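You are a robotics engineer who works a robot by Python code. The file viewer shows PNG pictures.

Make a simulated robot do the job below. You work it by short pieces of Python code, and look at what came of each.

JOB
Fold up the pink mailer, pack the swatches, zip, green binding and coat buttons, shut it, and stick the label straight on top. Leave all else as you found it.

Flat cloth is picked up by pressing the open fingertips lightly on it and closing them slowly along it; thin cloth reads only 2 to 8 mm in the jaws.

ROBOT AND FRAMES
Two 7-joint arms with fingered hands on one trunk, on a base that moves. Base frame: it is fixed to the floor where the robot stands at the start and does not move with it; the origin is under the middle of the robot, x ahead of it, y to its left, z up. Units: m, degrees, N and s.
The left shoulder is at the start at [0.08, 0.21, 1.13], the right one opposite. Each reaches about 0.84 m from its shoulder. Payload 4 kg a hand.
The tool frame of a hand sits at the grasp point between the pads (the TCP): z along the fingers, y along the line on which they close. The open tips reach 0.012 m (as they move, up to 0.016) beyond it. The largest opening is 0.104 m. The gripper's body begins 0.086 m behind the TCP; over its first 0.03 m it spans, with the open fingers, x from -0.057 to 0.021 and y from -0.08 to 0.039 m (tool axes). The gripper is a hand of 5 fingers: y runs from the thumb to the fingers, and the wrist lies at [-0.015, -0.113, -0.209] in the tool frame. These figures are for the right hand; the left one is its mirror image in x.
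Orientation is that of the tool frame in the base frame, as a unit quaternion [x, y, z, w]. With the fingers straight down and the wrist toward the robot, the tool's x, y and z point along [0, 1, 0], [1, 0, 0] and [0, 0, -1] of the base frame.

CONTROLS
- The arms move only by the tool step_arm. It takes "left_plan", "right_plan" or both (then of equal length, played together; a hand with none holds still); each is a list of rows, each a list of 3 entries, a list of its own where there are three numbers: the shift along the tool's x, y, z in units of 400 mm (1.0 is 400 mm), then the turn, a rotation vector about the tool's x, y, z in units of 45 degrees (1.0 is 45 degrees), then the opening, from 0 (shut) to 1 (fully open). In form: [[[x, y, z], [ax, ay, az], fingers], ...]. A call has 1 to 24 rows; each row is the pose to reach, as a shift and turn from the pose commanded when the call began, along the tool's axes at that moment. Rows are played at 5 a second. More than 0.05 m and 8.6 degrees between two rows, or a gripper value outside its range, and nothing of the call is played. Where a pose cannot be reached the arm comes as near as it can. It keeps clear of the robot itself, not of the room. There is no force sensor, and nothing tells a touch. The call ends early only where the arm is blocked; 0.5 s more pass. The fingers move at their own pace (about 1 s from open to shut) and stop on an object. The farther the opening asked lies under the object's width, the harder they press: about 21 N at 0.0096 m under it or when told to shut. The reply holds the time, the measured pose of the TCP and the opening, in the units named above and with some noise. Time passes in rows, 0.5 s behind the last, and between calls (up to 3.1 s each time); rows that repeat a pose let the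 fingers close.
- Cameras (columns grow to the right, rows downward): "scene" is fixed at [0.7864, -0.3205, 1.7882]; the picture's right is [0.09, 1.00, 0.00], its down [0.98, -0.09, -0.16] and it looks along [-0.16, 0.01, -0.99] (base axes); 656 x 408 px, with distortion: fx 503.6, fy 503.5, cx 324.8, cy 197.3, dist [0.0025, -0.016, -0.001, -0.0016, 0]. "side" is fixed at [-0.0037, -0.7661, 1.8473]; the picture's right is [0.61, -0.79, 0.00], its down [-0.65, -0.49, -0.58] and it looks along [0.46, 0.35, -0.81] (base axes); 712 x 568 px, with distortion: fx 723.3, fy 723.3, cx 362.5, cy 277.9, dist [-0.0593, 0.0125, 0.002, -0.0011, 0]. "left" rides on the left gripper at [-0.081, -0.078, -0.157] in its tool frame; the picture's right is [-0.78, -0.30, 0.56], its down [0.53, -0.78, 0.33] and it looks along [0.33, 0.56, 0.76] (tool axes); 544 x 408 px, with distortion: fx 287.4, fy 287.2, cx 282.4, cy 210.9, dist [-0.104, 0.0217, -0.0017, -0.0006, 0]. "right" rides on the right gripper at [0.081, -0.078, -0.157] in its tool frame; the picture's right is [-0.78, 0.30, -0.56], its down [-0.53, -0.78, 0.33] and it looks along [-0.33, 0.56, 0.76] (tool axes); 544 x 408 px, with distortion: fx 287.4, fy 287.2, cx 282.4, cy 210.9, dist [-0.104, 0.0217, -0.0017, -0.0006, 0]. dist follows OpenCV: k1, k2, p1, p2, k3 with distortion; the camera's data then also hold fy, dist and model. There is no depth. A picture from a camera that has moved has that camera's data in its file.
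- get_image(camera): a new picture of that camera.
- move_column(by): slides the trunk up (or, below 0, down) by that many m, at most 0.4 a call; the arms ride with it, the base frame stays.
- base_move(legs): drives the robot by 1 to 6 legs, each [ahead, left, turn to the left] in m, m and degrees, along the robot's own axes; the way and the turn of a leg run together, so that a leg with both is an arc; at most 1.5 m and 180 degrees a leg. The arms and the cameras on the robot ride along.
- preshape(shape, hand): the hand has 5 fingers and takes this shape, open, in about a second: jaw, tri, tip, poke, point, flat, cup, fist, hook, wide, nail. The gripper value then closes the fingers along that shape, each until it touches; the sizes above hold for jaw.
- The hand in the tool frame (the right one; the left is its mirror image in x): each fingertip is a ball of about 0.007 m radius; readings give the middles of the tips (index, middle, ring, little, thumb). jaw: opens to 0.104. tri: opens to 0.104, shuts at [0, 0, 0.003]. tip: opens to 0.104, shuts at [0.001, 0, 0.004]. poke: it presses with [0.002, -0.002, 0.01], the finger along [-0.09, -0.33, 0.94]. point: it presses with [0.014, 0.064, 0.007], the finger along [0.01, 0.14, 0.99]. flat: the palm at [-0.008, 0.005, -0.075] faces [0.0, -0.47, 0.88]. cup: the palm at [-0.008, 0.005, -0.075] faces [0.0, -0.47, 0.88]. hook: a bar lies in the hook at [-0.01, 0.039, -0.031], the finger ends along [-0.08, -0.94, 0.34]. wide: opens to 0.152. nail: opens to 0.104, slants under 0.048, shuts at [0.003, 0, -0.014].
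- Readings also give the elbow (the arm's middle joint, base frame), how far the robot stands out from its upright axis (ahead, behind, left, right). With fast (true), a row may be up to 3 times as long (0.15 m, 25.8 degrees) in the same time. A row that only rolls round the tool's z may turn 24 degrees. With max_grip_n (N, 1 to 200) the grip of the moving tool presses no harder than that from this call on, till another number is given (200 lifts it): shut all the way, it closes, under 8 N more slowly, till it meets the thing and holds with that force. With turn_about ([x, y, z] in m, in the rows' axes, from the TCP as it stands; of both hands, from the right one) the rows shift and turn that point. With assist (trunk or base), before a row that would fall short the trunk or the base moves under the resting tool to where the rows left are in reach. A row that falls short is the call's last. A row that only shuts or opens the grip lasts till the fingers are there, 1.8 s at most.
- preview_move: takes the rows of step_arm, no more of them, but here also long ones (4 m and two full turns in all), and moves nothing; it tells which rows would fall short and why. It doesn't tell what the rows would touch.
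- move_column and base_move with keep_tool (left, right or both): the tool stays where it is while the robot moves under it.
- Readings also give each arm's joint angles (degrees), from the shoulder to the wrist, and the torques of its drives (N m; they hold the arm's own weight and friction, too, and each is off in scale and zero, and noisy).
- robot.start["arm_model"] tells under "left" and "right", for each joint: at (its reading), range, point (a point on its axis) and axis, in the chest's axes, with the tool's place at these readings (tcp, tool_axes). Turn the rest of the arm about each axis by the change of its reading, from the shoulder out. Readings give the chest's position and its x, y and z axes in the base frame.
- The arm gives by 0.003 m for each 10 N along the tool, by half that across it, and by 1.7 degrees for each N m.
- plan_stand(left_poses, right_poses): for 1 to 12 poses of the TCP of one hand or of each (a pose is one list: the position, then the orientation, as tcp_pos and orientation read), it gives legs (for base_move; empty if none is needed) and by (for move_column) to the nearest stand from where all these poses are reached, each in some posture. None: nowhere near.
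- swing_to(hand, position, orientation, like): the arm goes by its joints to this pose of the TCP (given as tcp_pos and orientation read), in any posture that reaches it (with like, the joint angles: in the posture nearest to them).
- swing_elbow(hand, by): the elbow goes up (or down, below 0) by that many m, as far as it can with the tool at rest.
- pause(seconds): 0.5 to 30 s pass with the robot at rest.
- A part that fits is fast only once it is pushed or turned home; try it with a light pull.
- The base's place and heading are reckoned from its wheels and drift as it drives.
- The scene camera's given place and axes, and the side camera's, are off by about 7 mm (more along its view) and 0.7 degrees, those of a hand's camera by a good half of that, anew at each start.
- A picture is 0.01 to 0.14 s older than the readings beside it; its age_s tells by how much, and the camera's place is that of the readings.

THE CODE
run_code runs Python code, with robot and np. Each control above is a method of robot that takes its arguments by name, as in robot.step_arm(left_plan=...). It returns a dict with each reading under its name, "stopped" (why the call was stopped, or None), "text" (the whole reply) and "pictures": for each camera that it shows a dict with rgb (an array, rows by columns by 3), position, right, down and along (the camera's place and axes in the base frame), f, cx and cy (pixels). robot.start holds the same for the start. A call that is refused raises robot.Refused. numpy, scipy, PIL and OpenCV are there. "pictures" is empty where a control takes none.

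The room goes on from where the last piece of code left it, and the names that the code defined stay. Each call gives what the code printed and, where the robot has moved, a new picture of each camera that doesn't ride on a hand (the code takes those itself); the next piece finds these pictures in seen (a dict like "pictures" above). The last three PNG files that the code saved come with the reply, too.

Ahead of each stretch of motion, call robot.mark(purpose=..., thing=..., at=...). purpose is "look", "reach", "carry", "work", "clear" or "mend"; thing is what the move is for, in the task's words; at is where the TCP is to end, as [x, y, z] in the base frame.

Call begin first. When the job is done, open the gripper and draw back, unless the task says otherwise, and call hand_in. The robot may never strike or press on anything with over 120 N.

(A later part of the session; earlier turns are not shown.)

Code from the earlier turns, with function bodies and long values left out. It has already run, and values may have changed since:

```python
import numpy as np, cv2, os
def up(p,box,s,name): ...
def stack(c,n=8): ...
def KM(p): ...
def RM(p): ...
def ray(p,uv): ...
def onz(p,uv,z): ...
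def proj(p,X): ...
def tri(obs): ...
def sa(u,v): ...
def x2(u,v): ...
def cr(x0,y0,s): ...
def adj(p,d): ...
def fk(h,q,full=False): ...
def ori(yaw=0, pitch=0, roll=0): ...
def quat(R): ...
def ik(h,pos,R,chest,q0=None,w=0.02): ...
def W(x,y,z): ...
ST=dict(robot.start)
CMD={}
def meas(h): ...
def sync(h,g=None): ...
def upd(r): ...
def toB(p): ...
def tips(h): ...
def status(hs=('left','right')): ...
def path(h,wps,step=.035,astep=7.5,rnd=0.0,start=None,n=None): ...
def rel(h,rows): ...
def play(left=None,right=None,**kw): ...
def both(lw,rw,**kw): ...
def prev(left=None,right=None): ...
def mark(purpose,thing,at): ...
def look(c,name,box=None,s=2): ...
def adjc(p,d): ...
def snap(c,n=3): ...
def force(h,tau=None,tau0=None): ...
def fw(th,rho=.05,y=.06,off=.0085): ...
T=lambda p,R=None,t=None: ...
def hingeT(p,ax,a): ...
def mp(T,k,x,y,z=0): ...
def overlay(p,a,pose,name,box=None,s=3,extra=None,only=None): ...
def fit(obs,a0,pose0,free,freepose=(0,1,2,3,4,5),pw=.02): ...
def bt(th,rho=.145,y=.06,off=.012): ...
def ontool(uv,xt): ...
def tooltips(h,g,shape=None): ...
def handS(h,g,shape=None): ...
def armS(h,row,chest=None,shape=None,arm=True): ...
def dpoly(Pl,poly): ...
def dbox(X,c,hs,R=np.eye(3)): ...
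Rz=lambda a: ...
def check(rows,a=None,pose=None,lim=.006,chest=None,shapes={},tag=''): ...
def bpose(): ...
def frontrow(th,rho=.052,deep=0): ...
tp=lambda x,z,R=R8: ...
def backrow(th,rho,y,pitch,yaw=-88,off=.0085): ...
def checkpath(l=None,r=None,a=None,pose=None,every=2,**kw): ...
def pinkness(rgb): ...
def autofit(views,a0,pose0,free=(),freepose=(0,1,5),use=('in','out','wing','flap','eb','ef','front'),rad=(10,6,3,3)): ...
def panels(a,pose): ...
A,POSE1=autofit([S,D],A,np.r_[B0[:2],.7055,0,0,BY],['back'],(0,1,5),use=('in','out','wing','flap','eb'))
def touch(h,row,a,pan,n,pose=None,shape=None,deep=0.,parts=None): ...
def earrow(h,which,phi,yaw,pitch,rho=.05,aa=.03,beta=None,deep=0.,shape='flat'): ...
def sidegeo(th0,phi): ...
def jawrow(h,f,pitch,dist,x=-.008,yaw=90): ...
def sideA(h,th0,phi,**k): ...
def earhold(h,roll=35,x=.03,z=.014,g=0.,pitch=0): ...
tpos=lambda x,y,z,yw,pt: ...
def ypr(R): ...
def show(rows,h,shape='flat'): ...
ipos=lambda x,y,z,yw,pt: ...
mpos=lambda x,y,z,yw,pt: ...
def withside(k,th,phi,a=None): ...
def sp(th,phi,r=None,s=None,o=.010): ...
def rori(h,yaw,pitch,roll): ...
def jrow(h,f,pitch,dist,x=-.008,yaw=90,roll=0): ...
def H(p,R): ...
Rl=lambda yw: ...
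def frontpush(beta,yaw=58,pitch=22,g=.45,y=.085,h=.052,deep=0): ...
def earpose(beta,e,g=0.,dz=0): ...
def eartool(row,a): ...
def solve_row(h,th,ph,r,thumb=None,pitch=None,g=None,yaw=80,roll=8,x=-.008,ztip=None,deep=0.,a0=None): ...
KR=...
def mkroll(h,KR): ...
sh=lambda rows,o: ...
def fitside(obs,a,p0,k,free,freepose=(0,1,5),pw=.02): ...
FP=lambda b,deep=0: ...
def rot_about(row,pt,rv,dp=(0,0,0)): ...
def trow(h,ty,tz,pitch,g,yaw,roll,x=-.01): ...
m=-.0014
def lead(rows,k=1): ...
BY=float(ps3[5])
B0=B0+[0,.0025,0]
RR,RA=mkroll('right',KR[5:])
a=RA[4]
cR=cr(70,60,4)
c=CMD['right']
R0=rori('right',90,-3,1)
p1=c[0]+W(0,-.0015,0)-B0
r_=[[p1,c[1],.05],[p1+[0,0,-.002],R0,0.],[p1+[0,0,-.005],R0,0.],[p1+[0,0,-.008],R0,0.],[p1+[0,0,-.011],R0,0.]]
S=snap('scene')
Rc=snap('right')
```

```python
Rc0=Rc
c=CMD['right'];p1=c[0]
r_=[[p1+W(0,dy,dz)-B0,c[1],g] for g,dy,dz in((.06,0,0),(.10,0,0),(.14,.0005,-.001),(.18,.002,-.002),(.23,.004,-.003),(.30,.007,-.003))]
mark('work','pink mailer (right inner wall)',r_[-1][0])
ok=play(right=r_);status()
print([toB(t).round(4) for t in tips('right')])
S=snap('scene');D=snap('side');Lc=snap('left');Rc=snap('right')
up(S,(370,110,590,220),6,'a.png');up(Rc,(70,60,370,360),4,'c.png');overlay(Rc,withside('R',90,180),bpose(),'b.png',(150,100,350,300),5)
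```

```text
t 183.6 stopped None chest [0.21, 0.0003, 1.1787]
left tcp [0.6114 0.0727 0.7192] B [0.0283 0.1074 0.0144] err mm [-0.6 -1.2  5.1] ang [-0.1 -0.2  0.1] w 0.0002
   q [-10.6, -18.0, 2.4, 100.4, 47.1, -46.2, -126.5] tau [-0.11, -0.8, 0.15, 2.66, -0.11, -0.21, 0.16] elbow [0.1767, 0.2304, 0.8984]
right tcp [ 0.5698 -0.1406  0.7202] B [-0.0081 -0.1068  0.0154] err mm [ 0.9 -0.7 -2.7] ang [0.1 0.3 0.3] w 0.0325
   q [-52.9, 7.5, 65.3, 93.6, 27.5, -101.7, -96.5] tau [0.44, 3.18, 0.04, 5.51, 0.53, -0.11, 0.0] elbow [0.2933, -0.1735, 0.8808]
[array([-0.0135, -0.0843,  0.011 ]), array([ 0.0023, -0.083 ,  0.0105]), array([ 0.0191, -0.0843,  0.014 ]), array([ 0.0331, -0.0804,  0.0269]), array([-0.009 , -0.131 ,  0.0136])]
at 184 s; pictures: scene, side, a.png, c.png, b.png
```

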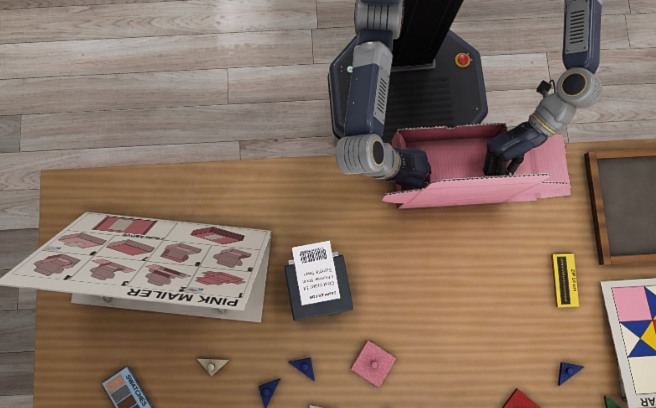

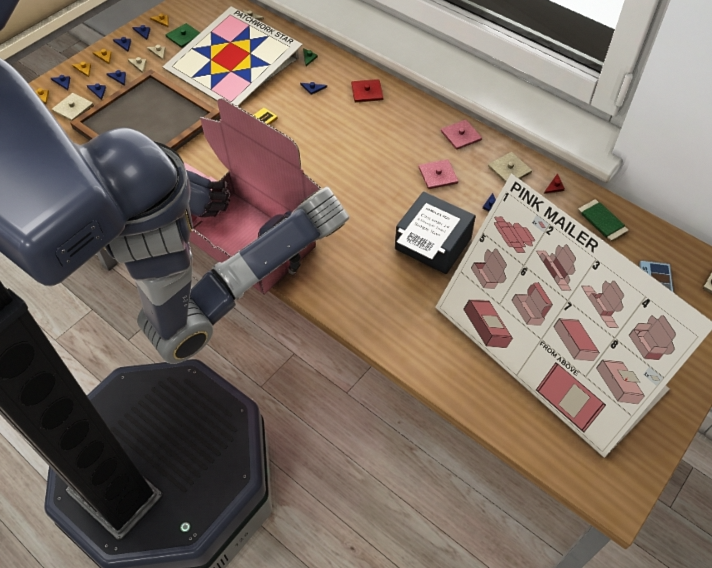

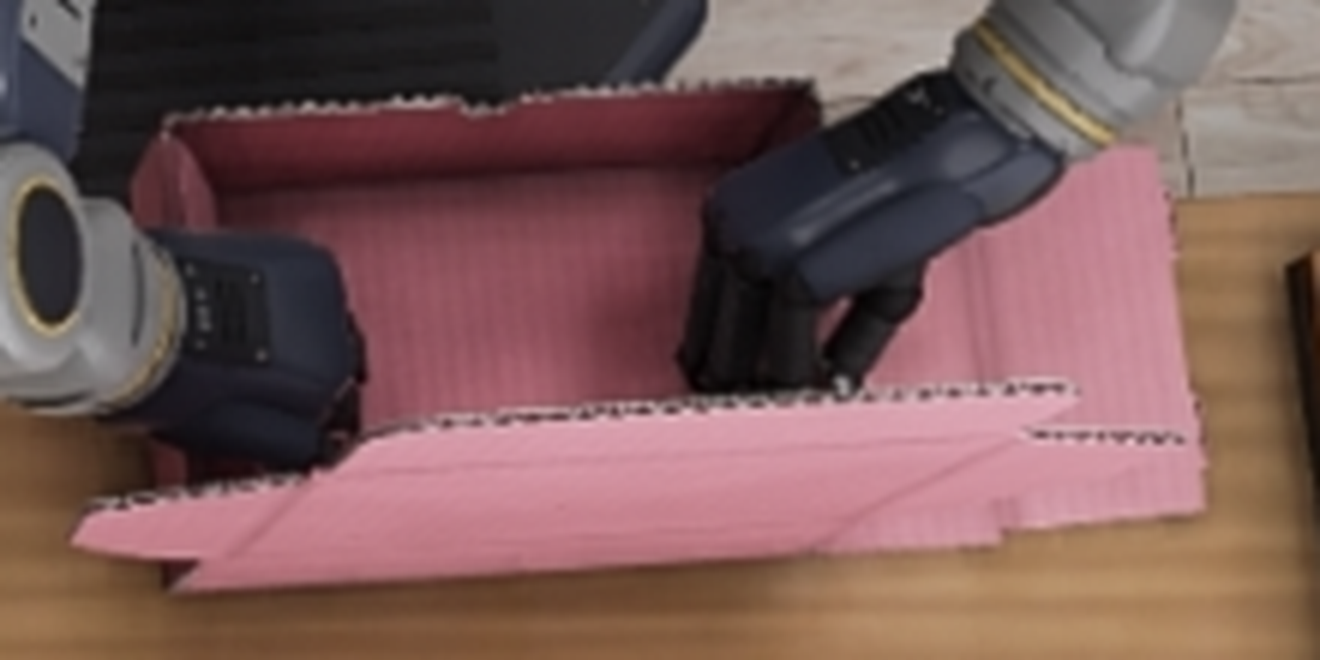

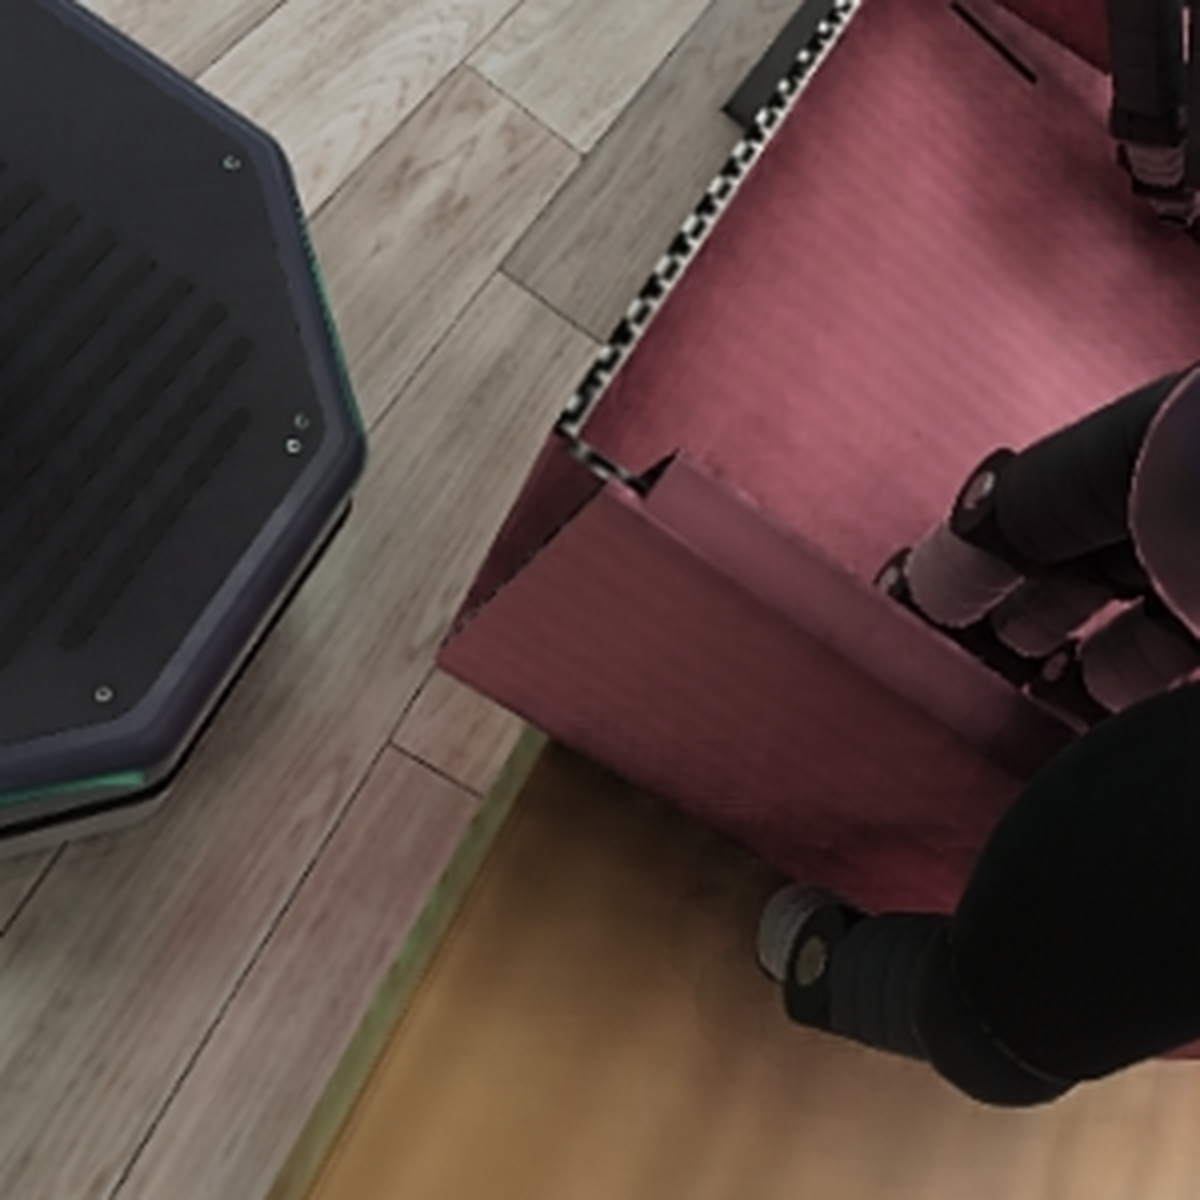

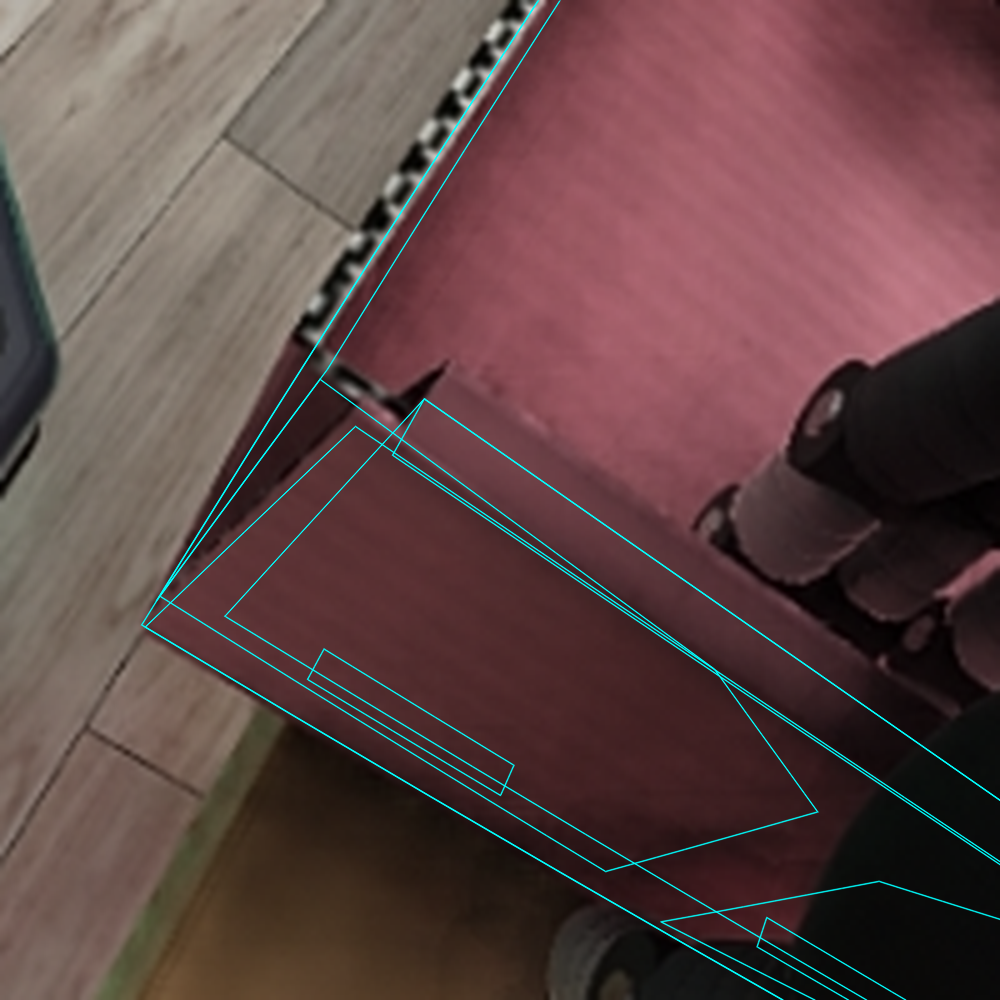

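```python
R0=rori('right',90,-3,1)
pc=W(-.008,-.1128,.026)
r_=[[W(-.008,-.108,.021),R0,.2],[W(-.008,-.111,.025),R0,.1],[pc,R0,0.],[pc,R0,0.],[pc+[0,0,-.003],R0,0.],[pc+[0,0,-.005],R0,0.]]
mark('work','pink mailer (right inner wall)',r_[-1][0])
ok=play(right=r_);status()
def frontpushH(h,beta,yaw=58,pitch=22,g=.45,y=.085,hh=.04,deep=0):
    s=1 if h=='left' else -1
    a=dict(A);a['front']=beta;T_,P=panels(a,bpose());n=-T_['front'][:3,2];X=mp(T_,'front',-.076-hh,y,-.01)
    R=ori(BY-s*yaw,pitch);row=[X-R@tooltips(h,g,'jaw')[2],R,g]
    return touch(h,row,a,'front',n,deep=deep)
A.update(outR=90,ribR=70,inR=110,front=85,efR=90,ebR=90,efL=88,ebL=90)
f0=frontpushH('left',84,62,20,.45,-.085,.038,-.009);f1=frontpushH('left',91,62,20,.45,-.085,.038,.006)
c=CMD['left'];zt=c[1][:,2]
lw=[[c[0]+[0,0,.006],c[1],.35],[c[0]-zt*.035+[0,0,.012],c[1],.45],[W(-.03,.105,.105),rori('left',86,4,32),.45],[W(-.115,.07,.105),rori('left',72,14,12),.45],[W(-.16,0,.055),f0[1],.45],[f0[0]+W(-.004,.012,.002)-B0,f0[1],.45],f0]
l=[[c[0]+[0,0,.003],c[1],.2],lw[0]]+path('left',lw[1:],start=lw[0],step=.033,rnd=.6);print(len(l),toB(f0[0]),toB(f1[0]))
for i,row in enumerate(l): check({'left':row},A,bpose(),lim=.008,tag=i)
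check({'left':f1,'right':CMD['right']},None,tag='end')
S=snap('scene');Rc=snap('right');up(S,(370,110,590,220),6,'a.png')
```

```text
t 185.3 stopped None chest [0.2098, -0.0001, 1.1788]
left tcp [0.6115 0.073  0.7192] B [0.0284 0.1077 0.0144] err mm [-0.5 -0.9  5.1] ang [-0.1 -0.2  0.3] w 0.0002
   q [-10.6, -18.0, 2.4, 100.3, 47.1, -46.1, -126.6] tau [-0.49, -0.76, -0.42, 2.74, -0.03, -0.39, 0.21] elbow [0.1767, 0.2304, 0.8984]
right tcp [ 0.5695 -0.1506  0.7245] B [-0.0082 -0.1168  0.0197] err mm [-0.2 -4.  -1.3] ang [0.  0.3 0.3] w 0.0149
   q [-51.1, 8.0, 65.4, 94.1, 26.8, -103.3, -97.9] tau [-0.68, 3.79, -1.64, 4.44, 1.03, -0.17, 0.07] elbow [0.2962, -0.1707, 0.8816]
15 [-0.1504 -0.0718  0.0237] [-0.1279 -0.0718  0.0275]
0 l/table:indexTip-0,index+6,thumbTip+8 | l/base:indexTip-3,index+3 | l/efL:palm-9,thumb+1 | l/ebL:thumbTip+4 | l/outL:thumbTip+5
1 l/table:indexTip+2 | l/base:indexTip-0,index+6 | l/efL:palm-8,thumb+2
2 
3 
4 
5 
6 
7 
8 
9 
10 
11 
12 
13 
14 
end hands little-index 46
at 185 s; pictures: scene, side, a.png
```

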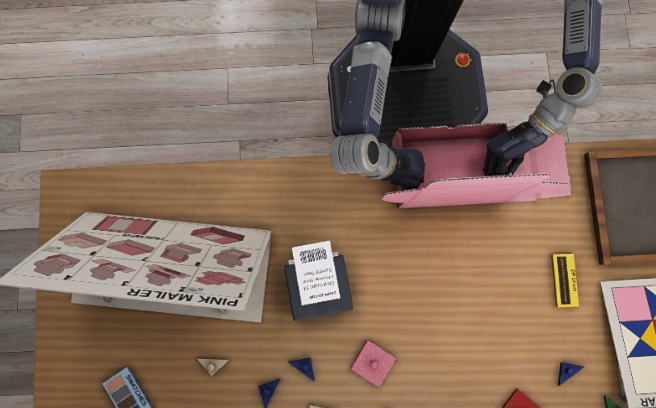

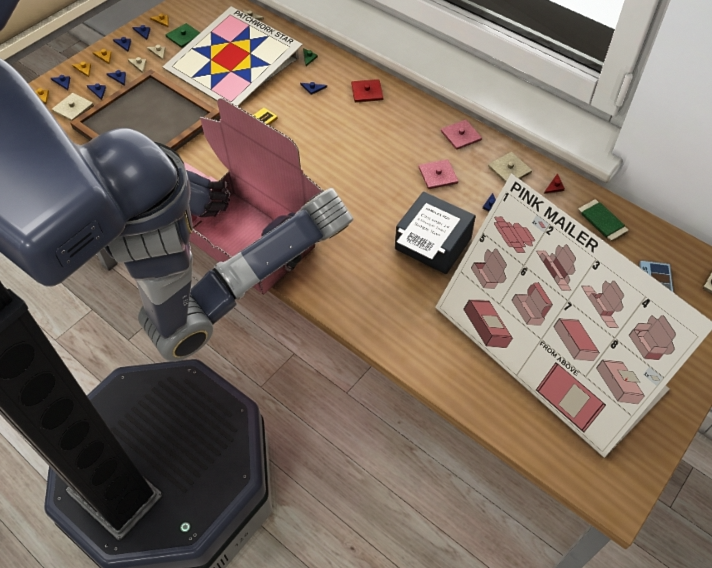

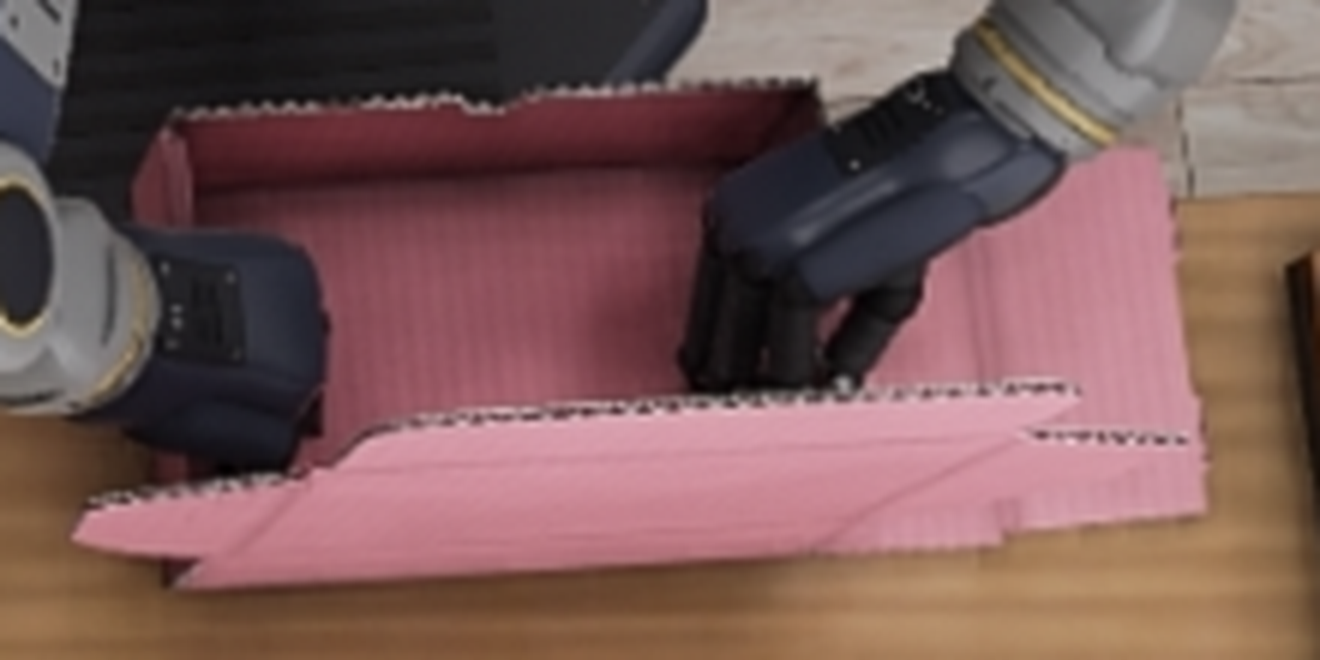

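```python
c=CMD['right'];r_=[[c[0]+W(0,-.001,-.003)-B0,c[1],0.],[c[0]+W(0,-.002,-.006)-B0,c[1],0.]]
prev(left=l+[f1])
mark('reach','pink mailer (front wall)',f0[0])
ok=play([CMD['left']]+l,r_);status()
S=snap('scene');D=snap('side');Lc=snap('left');Rc=snap('right')
overlay(S,A,bpose(),'a.png',(370,100,590,220),6);overlay(Rc,A,bpose(),'b.png',None,2);overlay(Lc,A,bpose(),'c.png',None,2)
```

```text
left every row is in reach
left fingertips at the last pose, as now bent (base frame): [[0.447, -0.113, 0.732], [0.462, -0.103, 0.731], [0.476, -0.093, 0.735], [0.488, -0.083, 0.745], [0.447, -0.099, 0.728]]
t 189.6 stopped None chest [0.2088, -0.0007, 1.1798]
left tcp [ 0.4298 -0.1036  0.7291] B [-0.149  -0.0732  0.0243] err mm [ 1.4 -1.4  0.6] ang [-0.2 -0.2  0.1] w 0.0473
   q [8.6, -36.6, -35.9, 104.3, 34.1, -36.5, -70.7] tau [-0.03, -2.73, -2.51, 6.01, 0.66, 0.26, 0.07] elbow [0.0983, 0.1951, 0.952]
right tcp [ 0.5703 -0.1489  0.7231] B [-0.0074 -0.1151  0.0183] err mm [ 0.6 -0.3  3.3] ang [0.4 0.2 0.4] w 0.0138
   q [-50.8, 8.0, 65.3, 93.7, 27.1, -103.1, -98.4] tau [0.04, 1.45, -0.05, 2.08, -0.24, 0.46, -0.05] elbow [0.2962, -0.1707, 0.8816]
at 190 s; pictures: scene, side, a.png, b.png, c.png
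```

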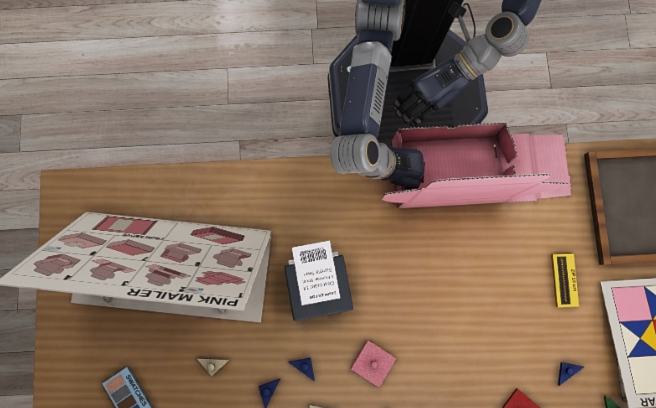

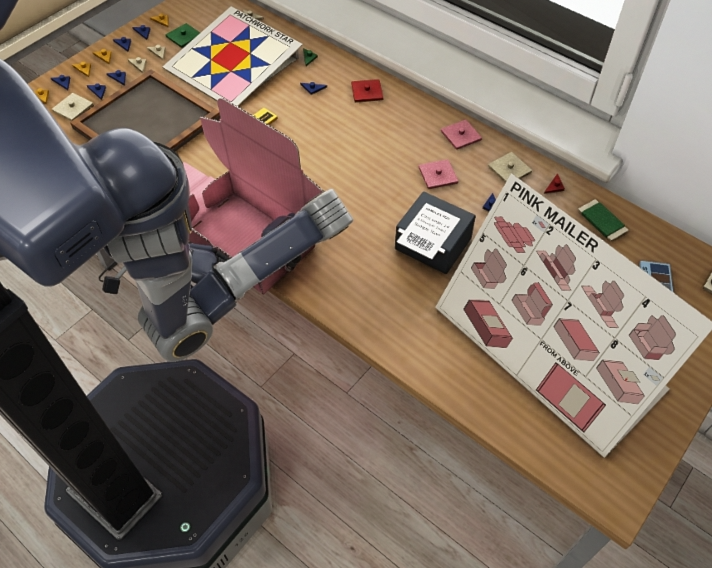

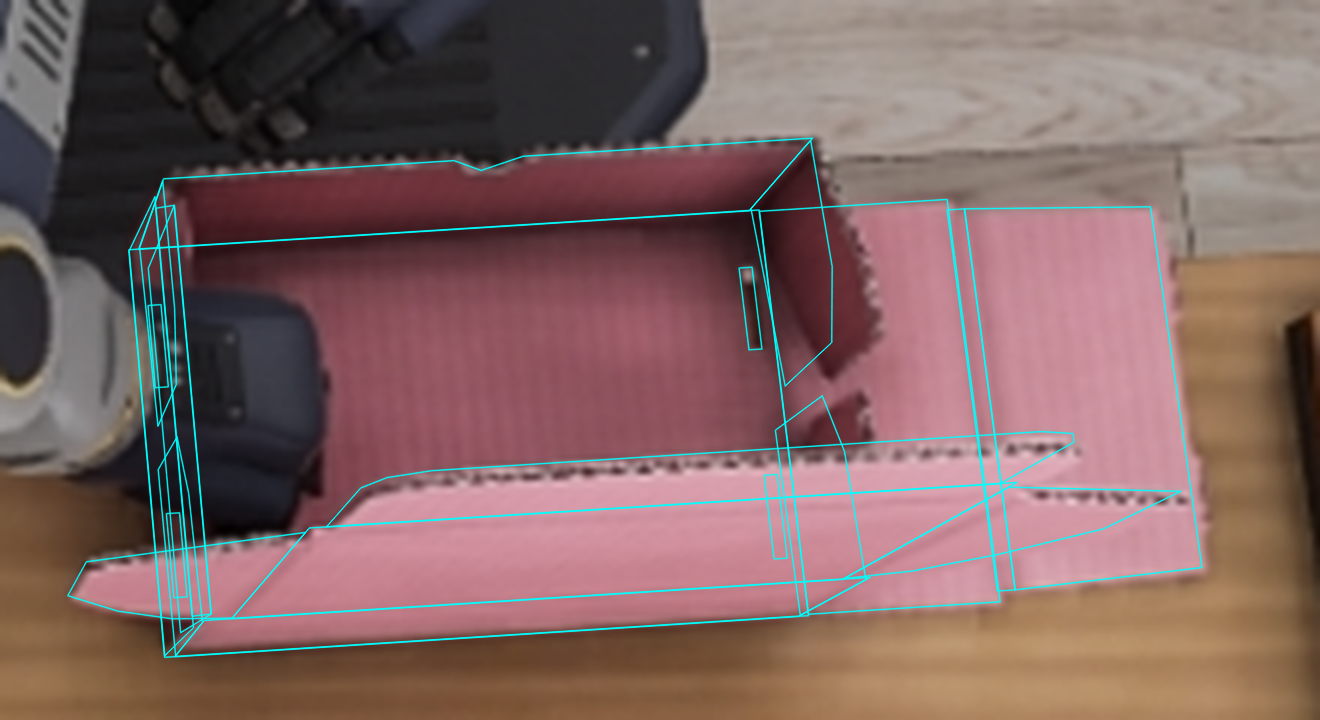

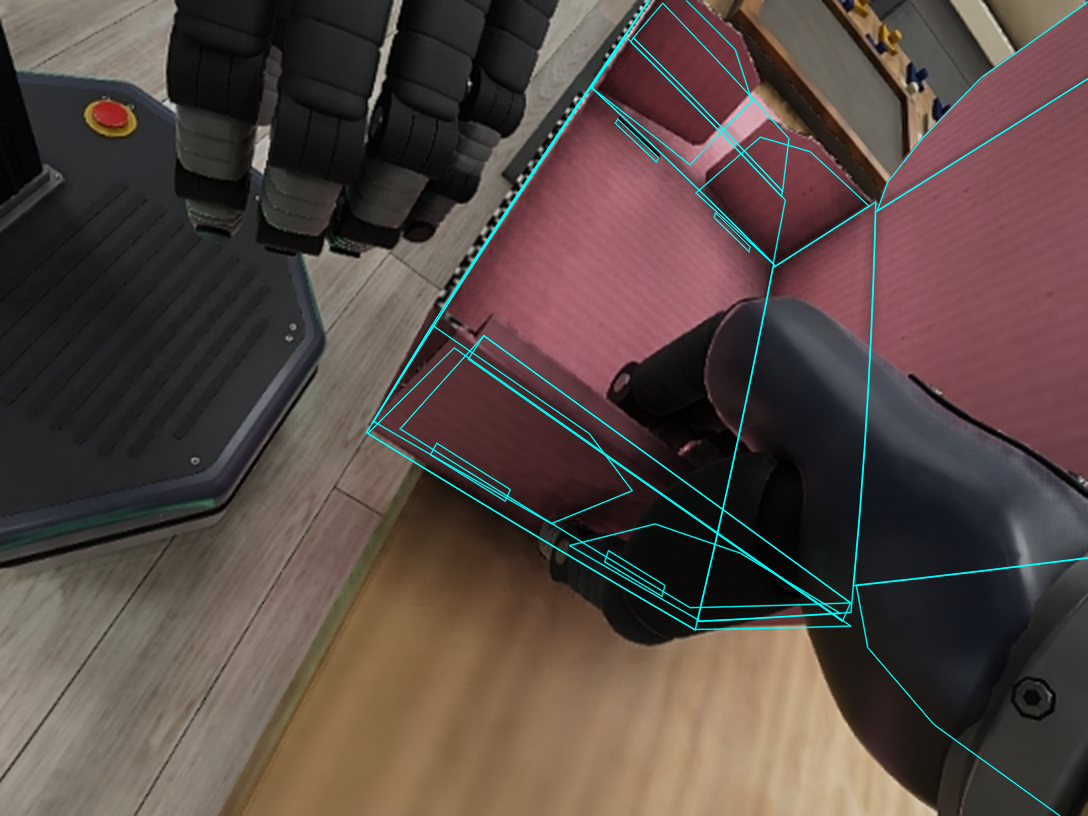

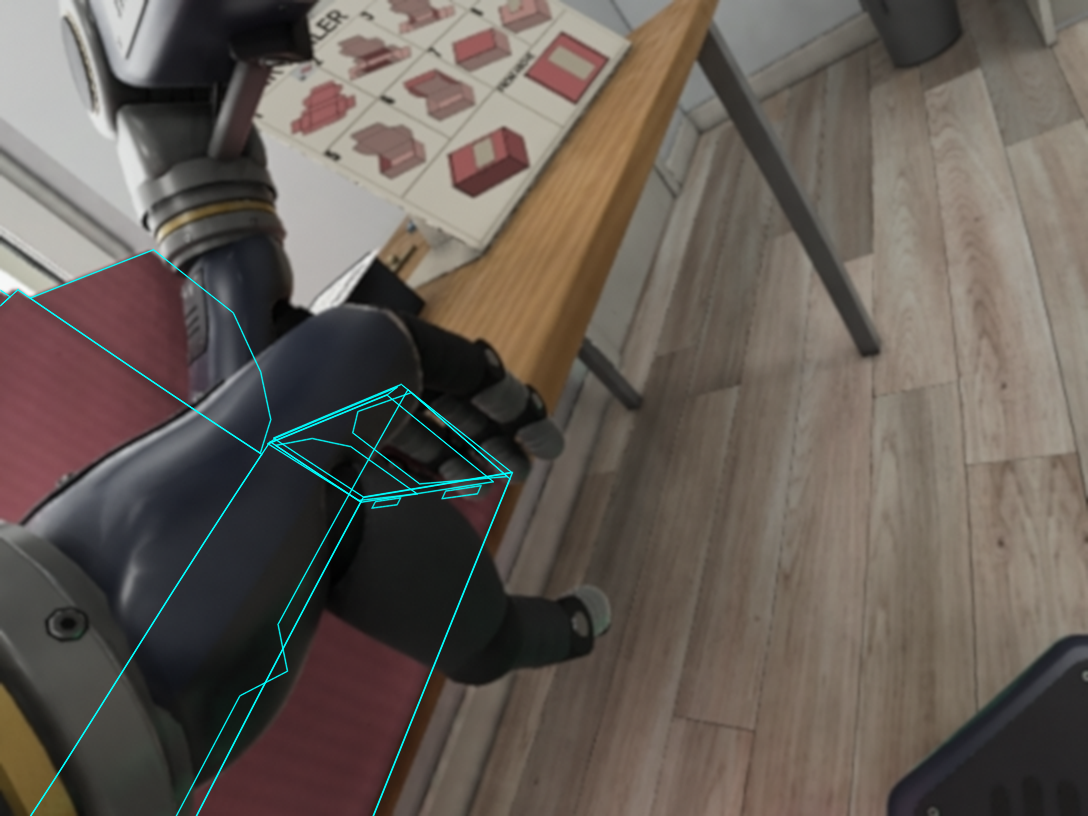

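```python
Rc0=Rc;A.update(efL=74,ebL=80)
l=path('left',[f1],step=.005);c=CMD['right']
r_=[c]*(len(l)-2)+[[c[0]+[0,0,-.002],c[1],0.],[c[0]+[0,0,-.004],c[1],0.]]
mark('work','pink mailer (front wall)',f1[0])
ok=play(l,r_);status()
print([toB(t).round(4) for t in tips('left')])
S=snap('scene');Rc=snap('right')
a=dict(A);a['front']=90
overlay(S,a,bpose(),'a.png',(370,100,590,220),6);up(Rc0,(170,100,330,260),6,'b.png');up(Rc,(170,100,330,260),6,'c.png')
```

```text
t 191.1 stopped None chest [0.2087, -0.0006, 1.1798]
left tcp [ 0.4483 -0.1044  0.7315] B [-0.1304 -0.0736  0.0267] err mm [-2.6 -1.7 -0.8] ang [-0.2 -0.2  0.1] w 0.0477
   q [10.7, -33.1, -37.4, 103.7, 33.3, -38.8, -68.2] tau [1.09, -0.62, -2.29, 7.47, 0.71, 1.1, 0.04] elbow [0.1092, 0.1856, 0.9356]
right tcp [ 0.5704 -0.1483  0.7221] B [-0.0073 -0.1145  0.0173] err mm [0.7 0.3 6.3] ang [ 0.6 -0.2  0.2] w 0.013
   q [-50.8, 7.8, 65.3, 93.4, 27.4, -102.5, -98.5] tau [-0.95, -0.31, -0.36, 0.59, -0.65, -0.12, 0.02] elbow [0.2961, -0.1687, 0.8812]
[array([-0.1218, -0.1032,  0.0337]), array([-0.1072, -0.0942,  0.0332]), array([-0.0936, -0.087 ,  0.0372]), array([-0.0807, -0.0766,  0.0492]), array([-0.1441, -0.0472,  0.013 ])]
at 191 s; pictures: scene, side, a.png, b.png, c.png
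```

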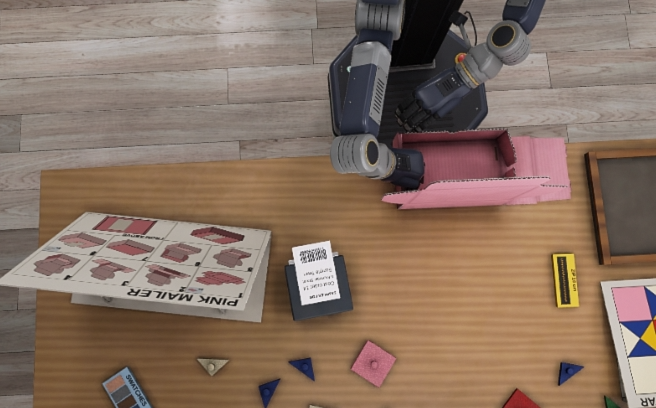

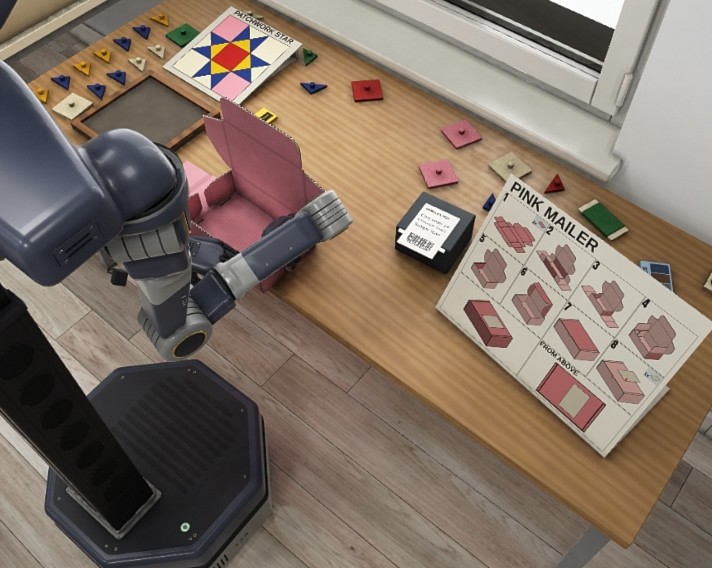

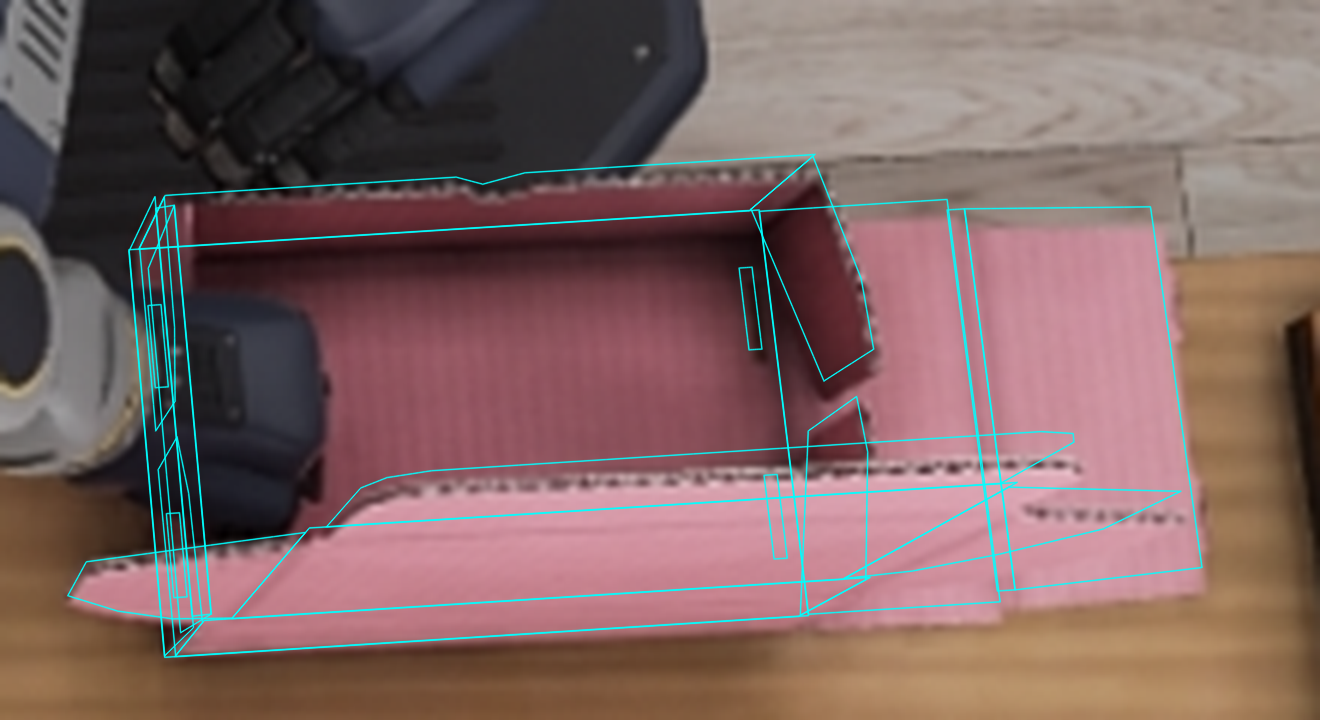

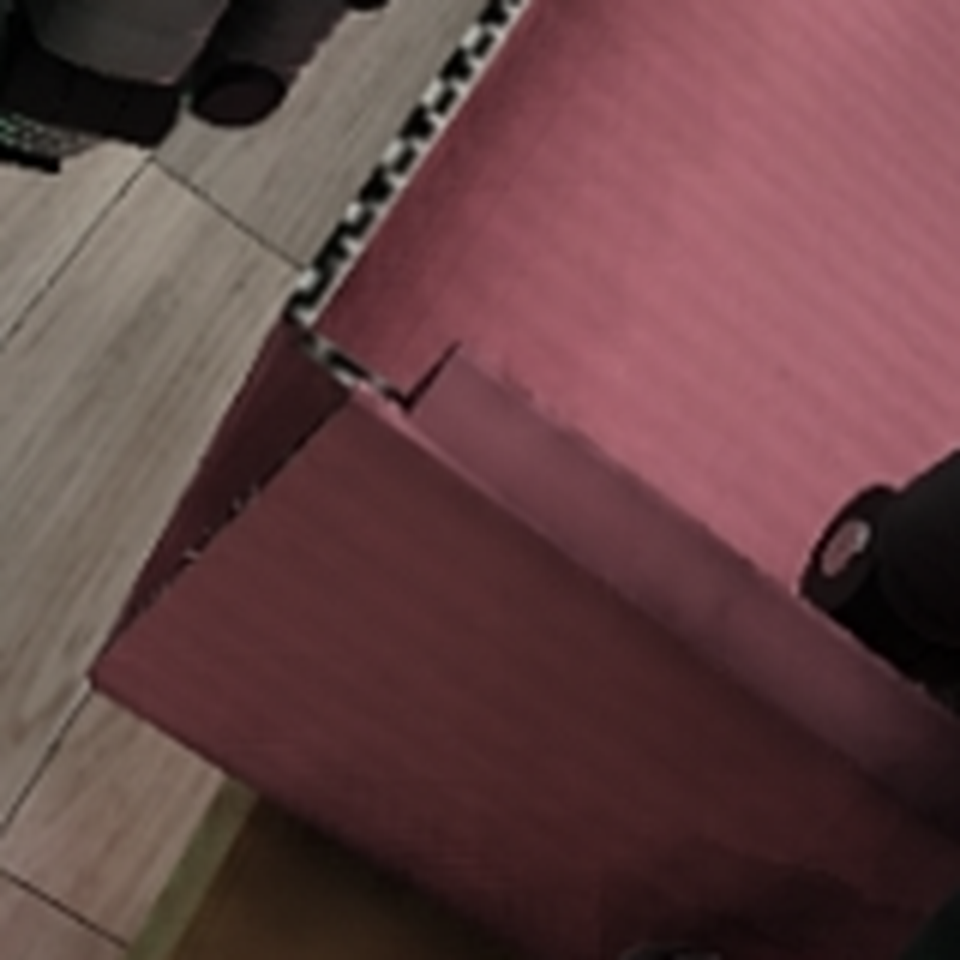

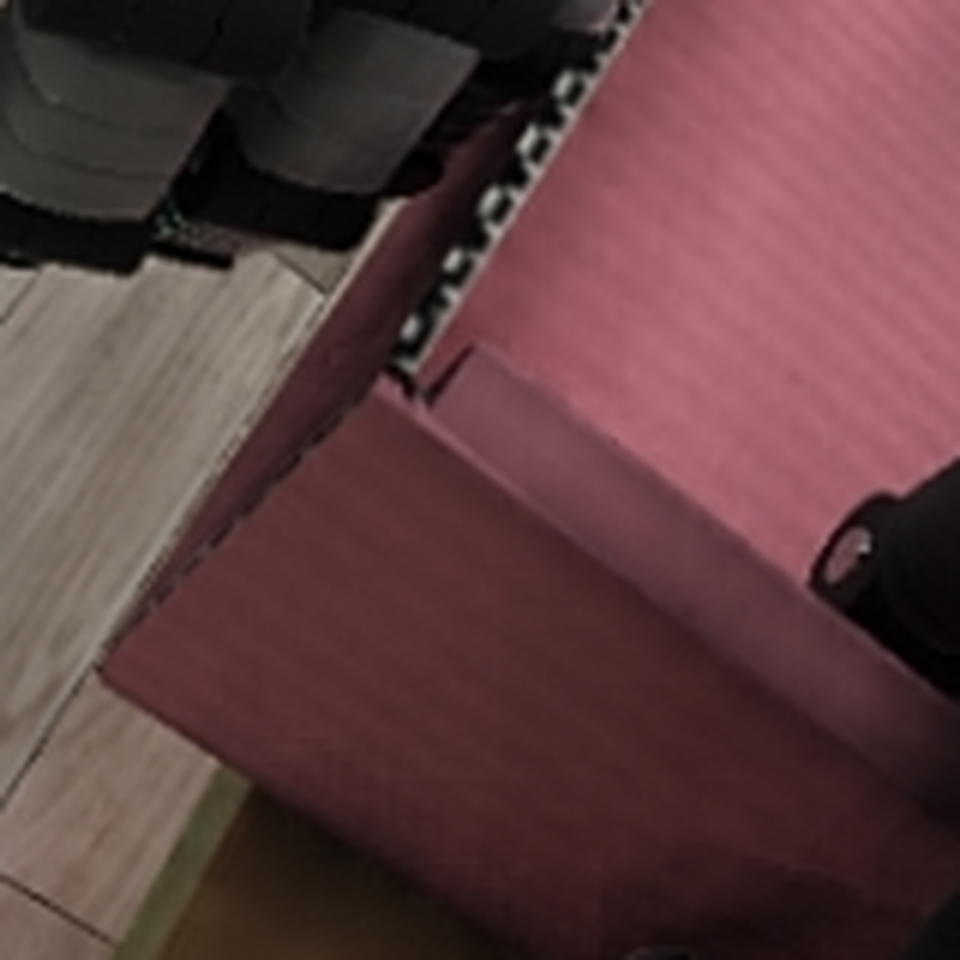

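```python
Rc=snap('right',6);up(Rc,(220,140,270,190),20,'b.png')
cR=cr(170,100,6)
p0=bpose();p0[5]-=1.3;p0[0]+=.002
X0=tri([(Rc,cR(432,408)),(Rc,cR(432,408))]) if False else None
T_,_=panels(A,p0)
o=mp(T_,'base',-.0715,-.1165,.0723)
for t in(0,10,20,35):
    e=mp(T_,'base',-.0715,-.1165+.0065*np.cos(np.radians(t)),.0723+.0065*np.sin(np.radians(t)))
    print(t,(proj(Rc,e)-proj(Rc,o))[0]*20)
print((proj(Rc,o)[0]-[220,140]+.5)*20)
```

```text
0 [ 124.6729 -205.972 ]
10 [ 145.7671 -224.5215]
20 [ 162.8117 -236.6224]
35 [ 179.5034 -241.6204]
[358.9234 606.2667]
at 191 s; pictures: b.png
```

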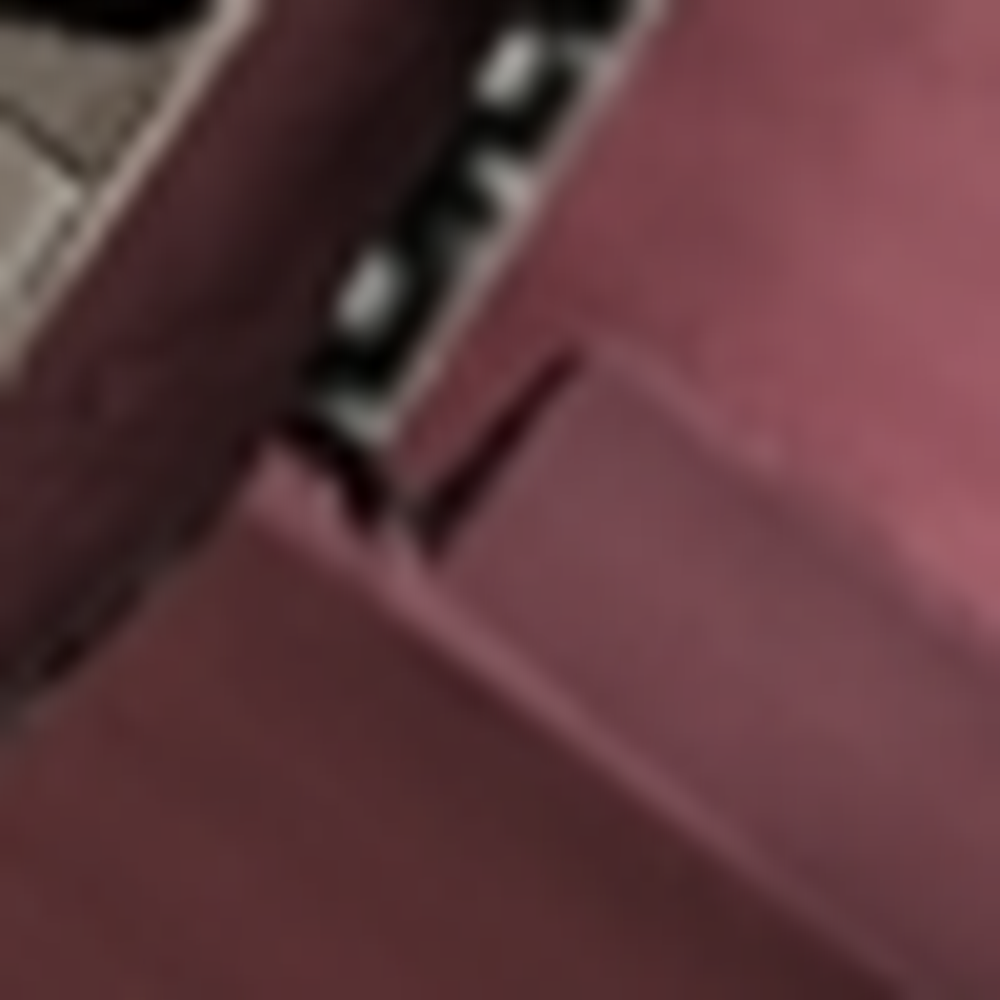

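```python
cS=cr(370,100,6);S=snap('scene')
obs=[(S,cS(1204,594),('inL',.0678,.262,0)),(S,cS(1160,226),('inL',-.0678,.262,0)),(S,cS(1002,622),('outL',.0755,.187,0)),(S,cS(948,217),('outL',-.0755,.187,0)),(S,cS(1185,518),('wingL',.261,.166,m)),(S,cS(88,568),('wingR',.261,-.166,m)),(S,cS(820,173),('front',-.145,.1133,m)),
(Rc,cR(100,668),('outR',-.0755,-.117,-.0028)),(Rc,cR(380,380),('outR',-.0755,-.1865,-.002)),(Rc,cR(405,362),('front',-.145,-.1133,m))]
a3,ps3=fitside(obs,A,p0,'R',('outR','front','back'))
B0=np.r_[ps3[:2],.7048];BY=float(ps3[5]);A.update(front=a3['front'],back=a3['back'],outR=a3['outR'],ribR=78,inR=102)
print([toB(t).round(4) for t in tips('right')])
T_,_=panels(A,bpose());print('rib inner top',toB(mp(T_,'ribR',-.05,-.193,-.0028)),toB(mp(T_,'ribR',-.05,-.1865,-.0028)))
def lpress(x,y,z,yaw,pitch,roll,g,f=2):
    R=rori('left',yaw,pitch,roll);return [W(x,y,z)-R@tooltips('left',g,'jaw')[f],R,g]
pm,Rm=meas('right')
for rr in(0,-8):
  rrow=rot_about([pm,Rm,.08],pm,Rz(BY)@[0,-rr,0])
  for x,yw,pt,ro in((-.055,90,15,-4),(-.05,90,15,-4),(-.05,80,15,-4),(-.05,100,15,-4),(-.055,90,25,0),(-.045,90,25,0)):
    row=lpress(x,-.109,.081,yw,pt,ro,.9);print(rr,x,yw,pt,ik('left',row[0],row[1],np.array(ST['chest position']),[-20,0,10,90,50,-90,-90])[0],end=' ');check({'left':row,'right':rrow},None)
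```

```text
{'outR': np.float64(92.3), 'front': np.float64(92.3), 'back': np.float64(91.9)} [ 0.5838 -0.0309  0.7048  0.      0.     -2.7106] res [0.9 1.  0.7 2.4 0.7 0.6 1.8 1.7 0.  0.3]
[array([-0.0128, -0.107 ,  0.0136]), array([ 0.0032, -0.1069,  0.0153]), array([ 0.02  , -0.1029,  0.0186]), array([ 0.0343, -0.1066,  0.0301]), array([-0.0093, -0.1252,  0.0174])]
rib inner top [-0.05   -0.1082  0.0733] [-0.05   -0.1147  0.0722]
0 -0.055 90 15 [-29.   1.   1.  98.  48. -78. -64.]  hands littleTip-palm -2
0 -0.05 90 15 [-29.   2.   2.  97.  48. -79. -64.]  hands littleTip-palm -6
0 -0.05 80 15 [-29.  -4.  -3. 103.  42. -69. -54.]  hands littleTip-palm -6
0 -0.05 100 15 [-28.   8.   4.  90.  51. -88. -73.]  hands little-palm -7
0 -0.055 90 25 [-26.  -4.   1.  95.  60. -71. -79.]  hands littleTip-palm -1
0 -0.045 90 25 [-26.  -2.   3.  93.  60. -72. -79.]  hands littleTip-palm -11
-8 -0.055 90 15 [-29.   1.   1.  98.  48. -78. -64.]  hands little-palm 9
-8 -0.05 90 15 [-29.   2.   2.  97.  48. -79. -64.]  hands littleTip-palm 4
-8 -0.05 80 15 [-29.  -4.  -3. 103.  42. -69. -54.]  hands littleTip-palm 5
-8 -0.05 100 15 [-28.   8.   4.  90.  51. -88. -73.]  hands little-palm 2
-8 -0.055 90 25 [-26.  -4.   1.  95.  60. -71. -79.]  hands littleTip-palm 10
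-8 -0.045 90 25 [-26.  -2.   3.  93.  60. -72. -79.]  hands littleTip-palm 0
at 191 s; pictures: none, as the robot has not moved
```

```python
names=['ori','rori','W','toB','upd','sync','meas','tips','status','path','both','play','prev','mark','snap','look','up','cr','overlay','fit','fitside','withside','check','checkpath','touch','lpress','rot_about','sh','lead','force','trow','mkroll','solve_row','sidegeo','frontpushH','panels','mp','autofit','bpose','tpos','mpos','ipos','tooltips','handS','armS','ypr','onz','proj','tri','ray','x2']
status()
ps=look('scene','s.png',(230,0,530,200),4)
pl=look('left','l.png'); pr=look('right','r.png')
```

```text
t 191.1 stopped None chest [0.2087, -0.0006, 1.1798]
left tcp [ 0.4483 -0.1044  0.7315] B [-0.1319 -0.0798  0.0267] err mm [-2.6 -1.7 -0.8] ang [-0.2 -0.2  0.1] w 0.0477
   q [10.7, -33.1, -37.4, 103.7, 33.3, -38.8, -68.2] tau [1.09, -0.62, -2.29, 7.47, 0.71, 1.1, 0.04] elbow [0.1092, 0.1856, 0.9356]
right tcp [ 0.5704 -0.1483  0.7221] B [-0.0079 -0.1179  0.0173] err mm [0.7 0.3 6.3] ang [ 0.6 -0.2  0.2] w 0.013
   q [-50.8, 7.8, 65.3, 93.4, 27.4, -102.5, -98.5] tau [-0.95, -0.31, -0.36, 0.59, -0.65, -0.12, 0.02] elbow [0.2961, -0.1687, 0.8812]
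at 191 s; pictures: s.png, l.png, r.png
```

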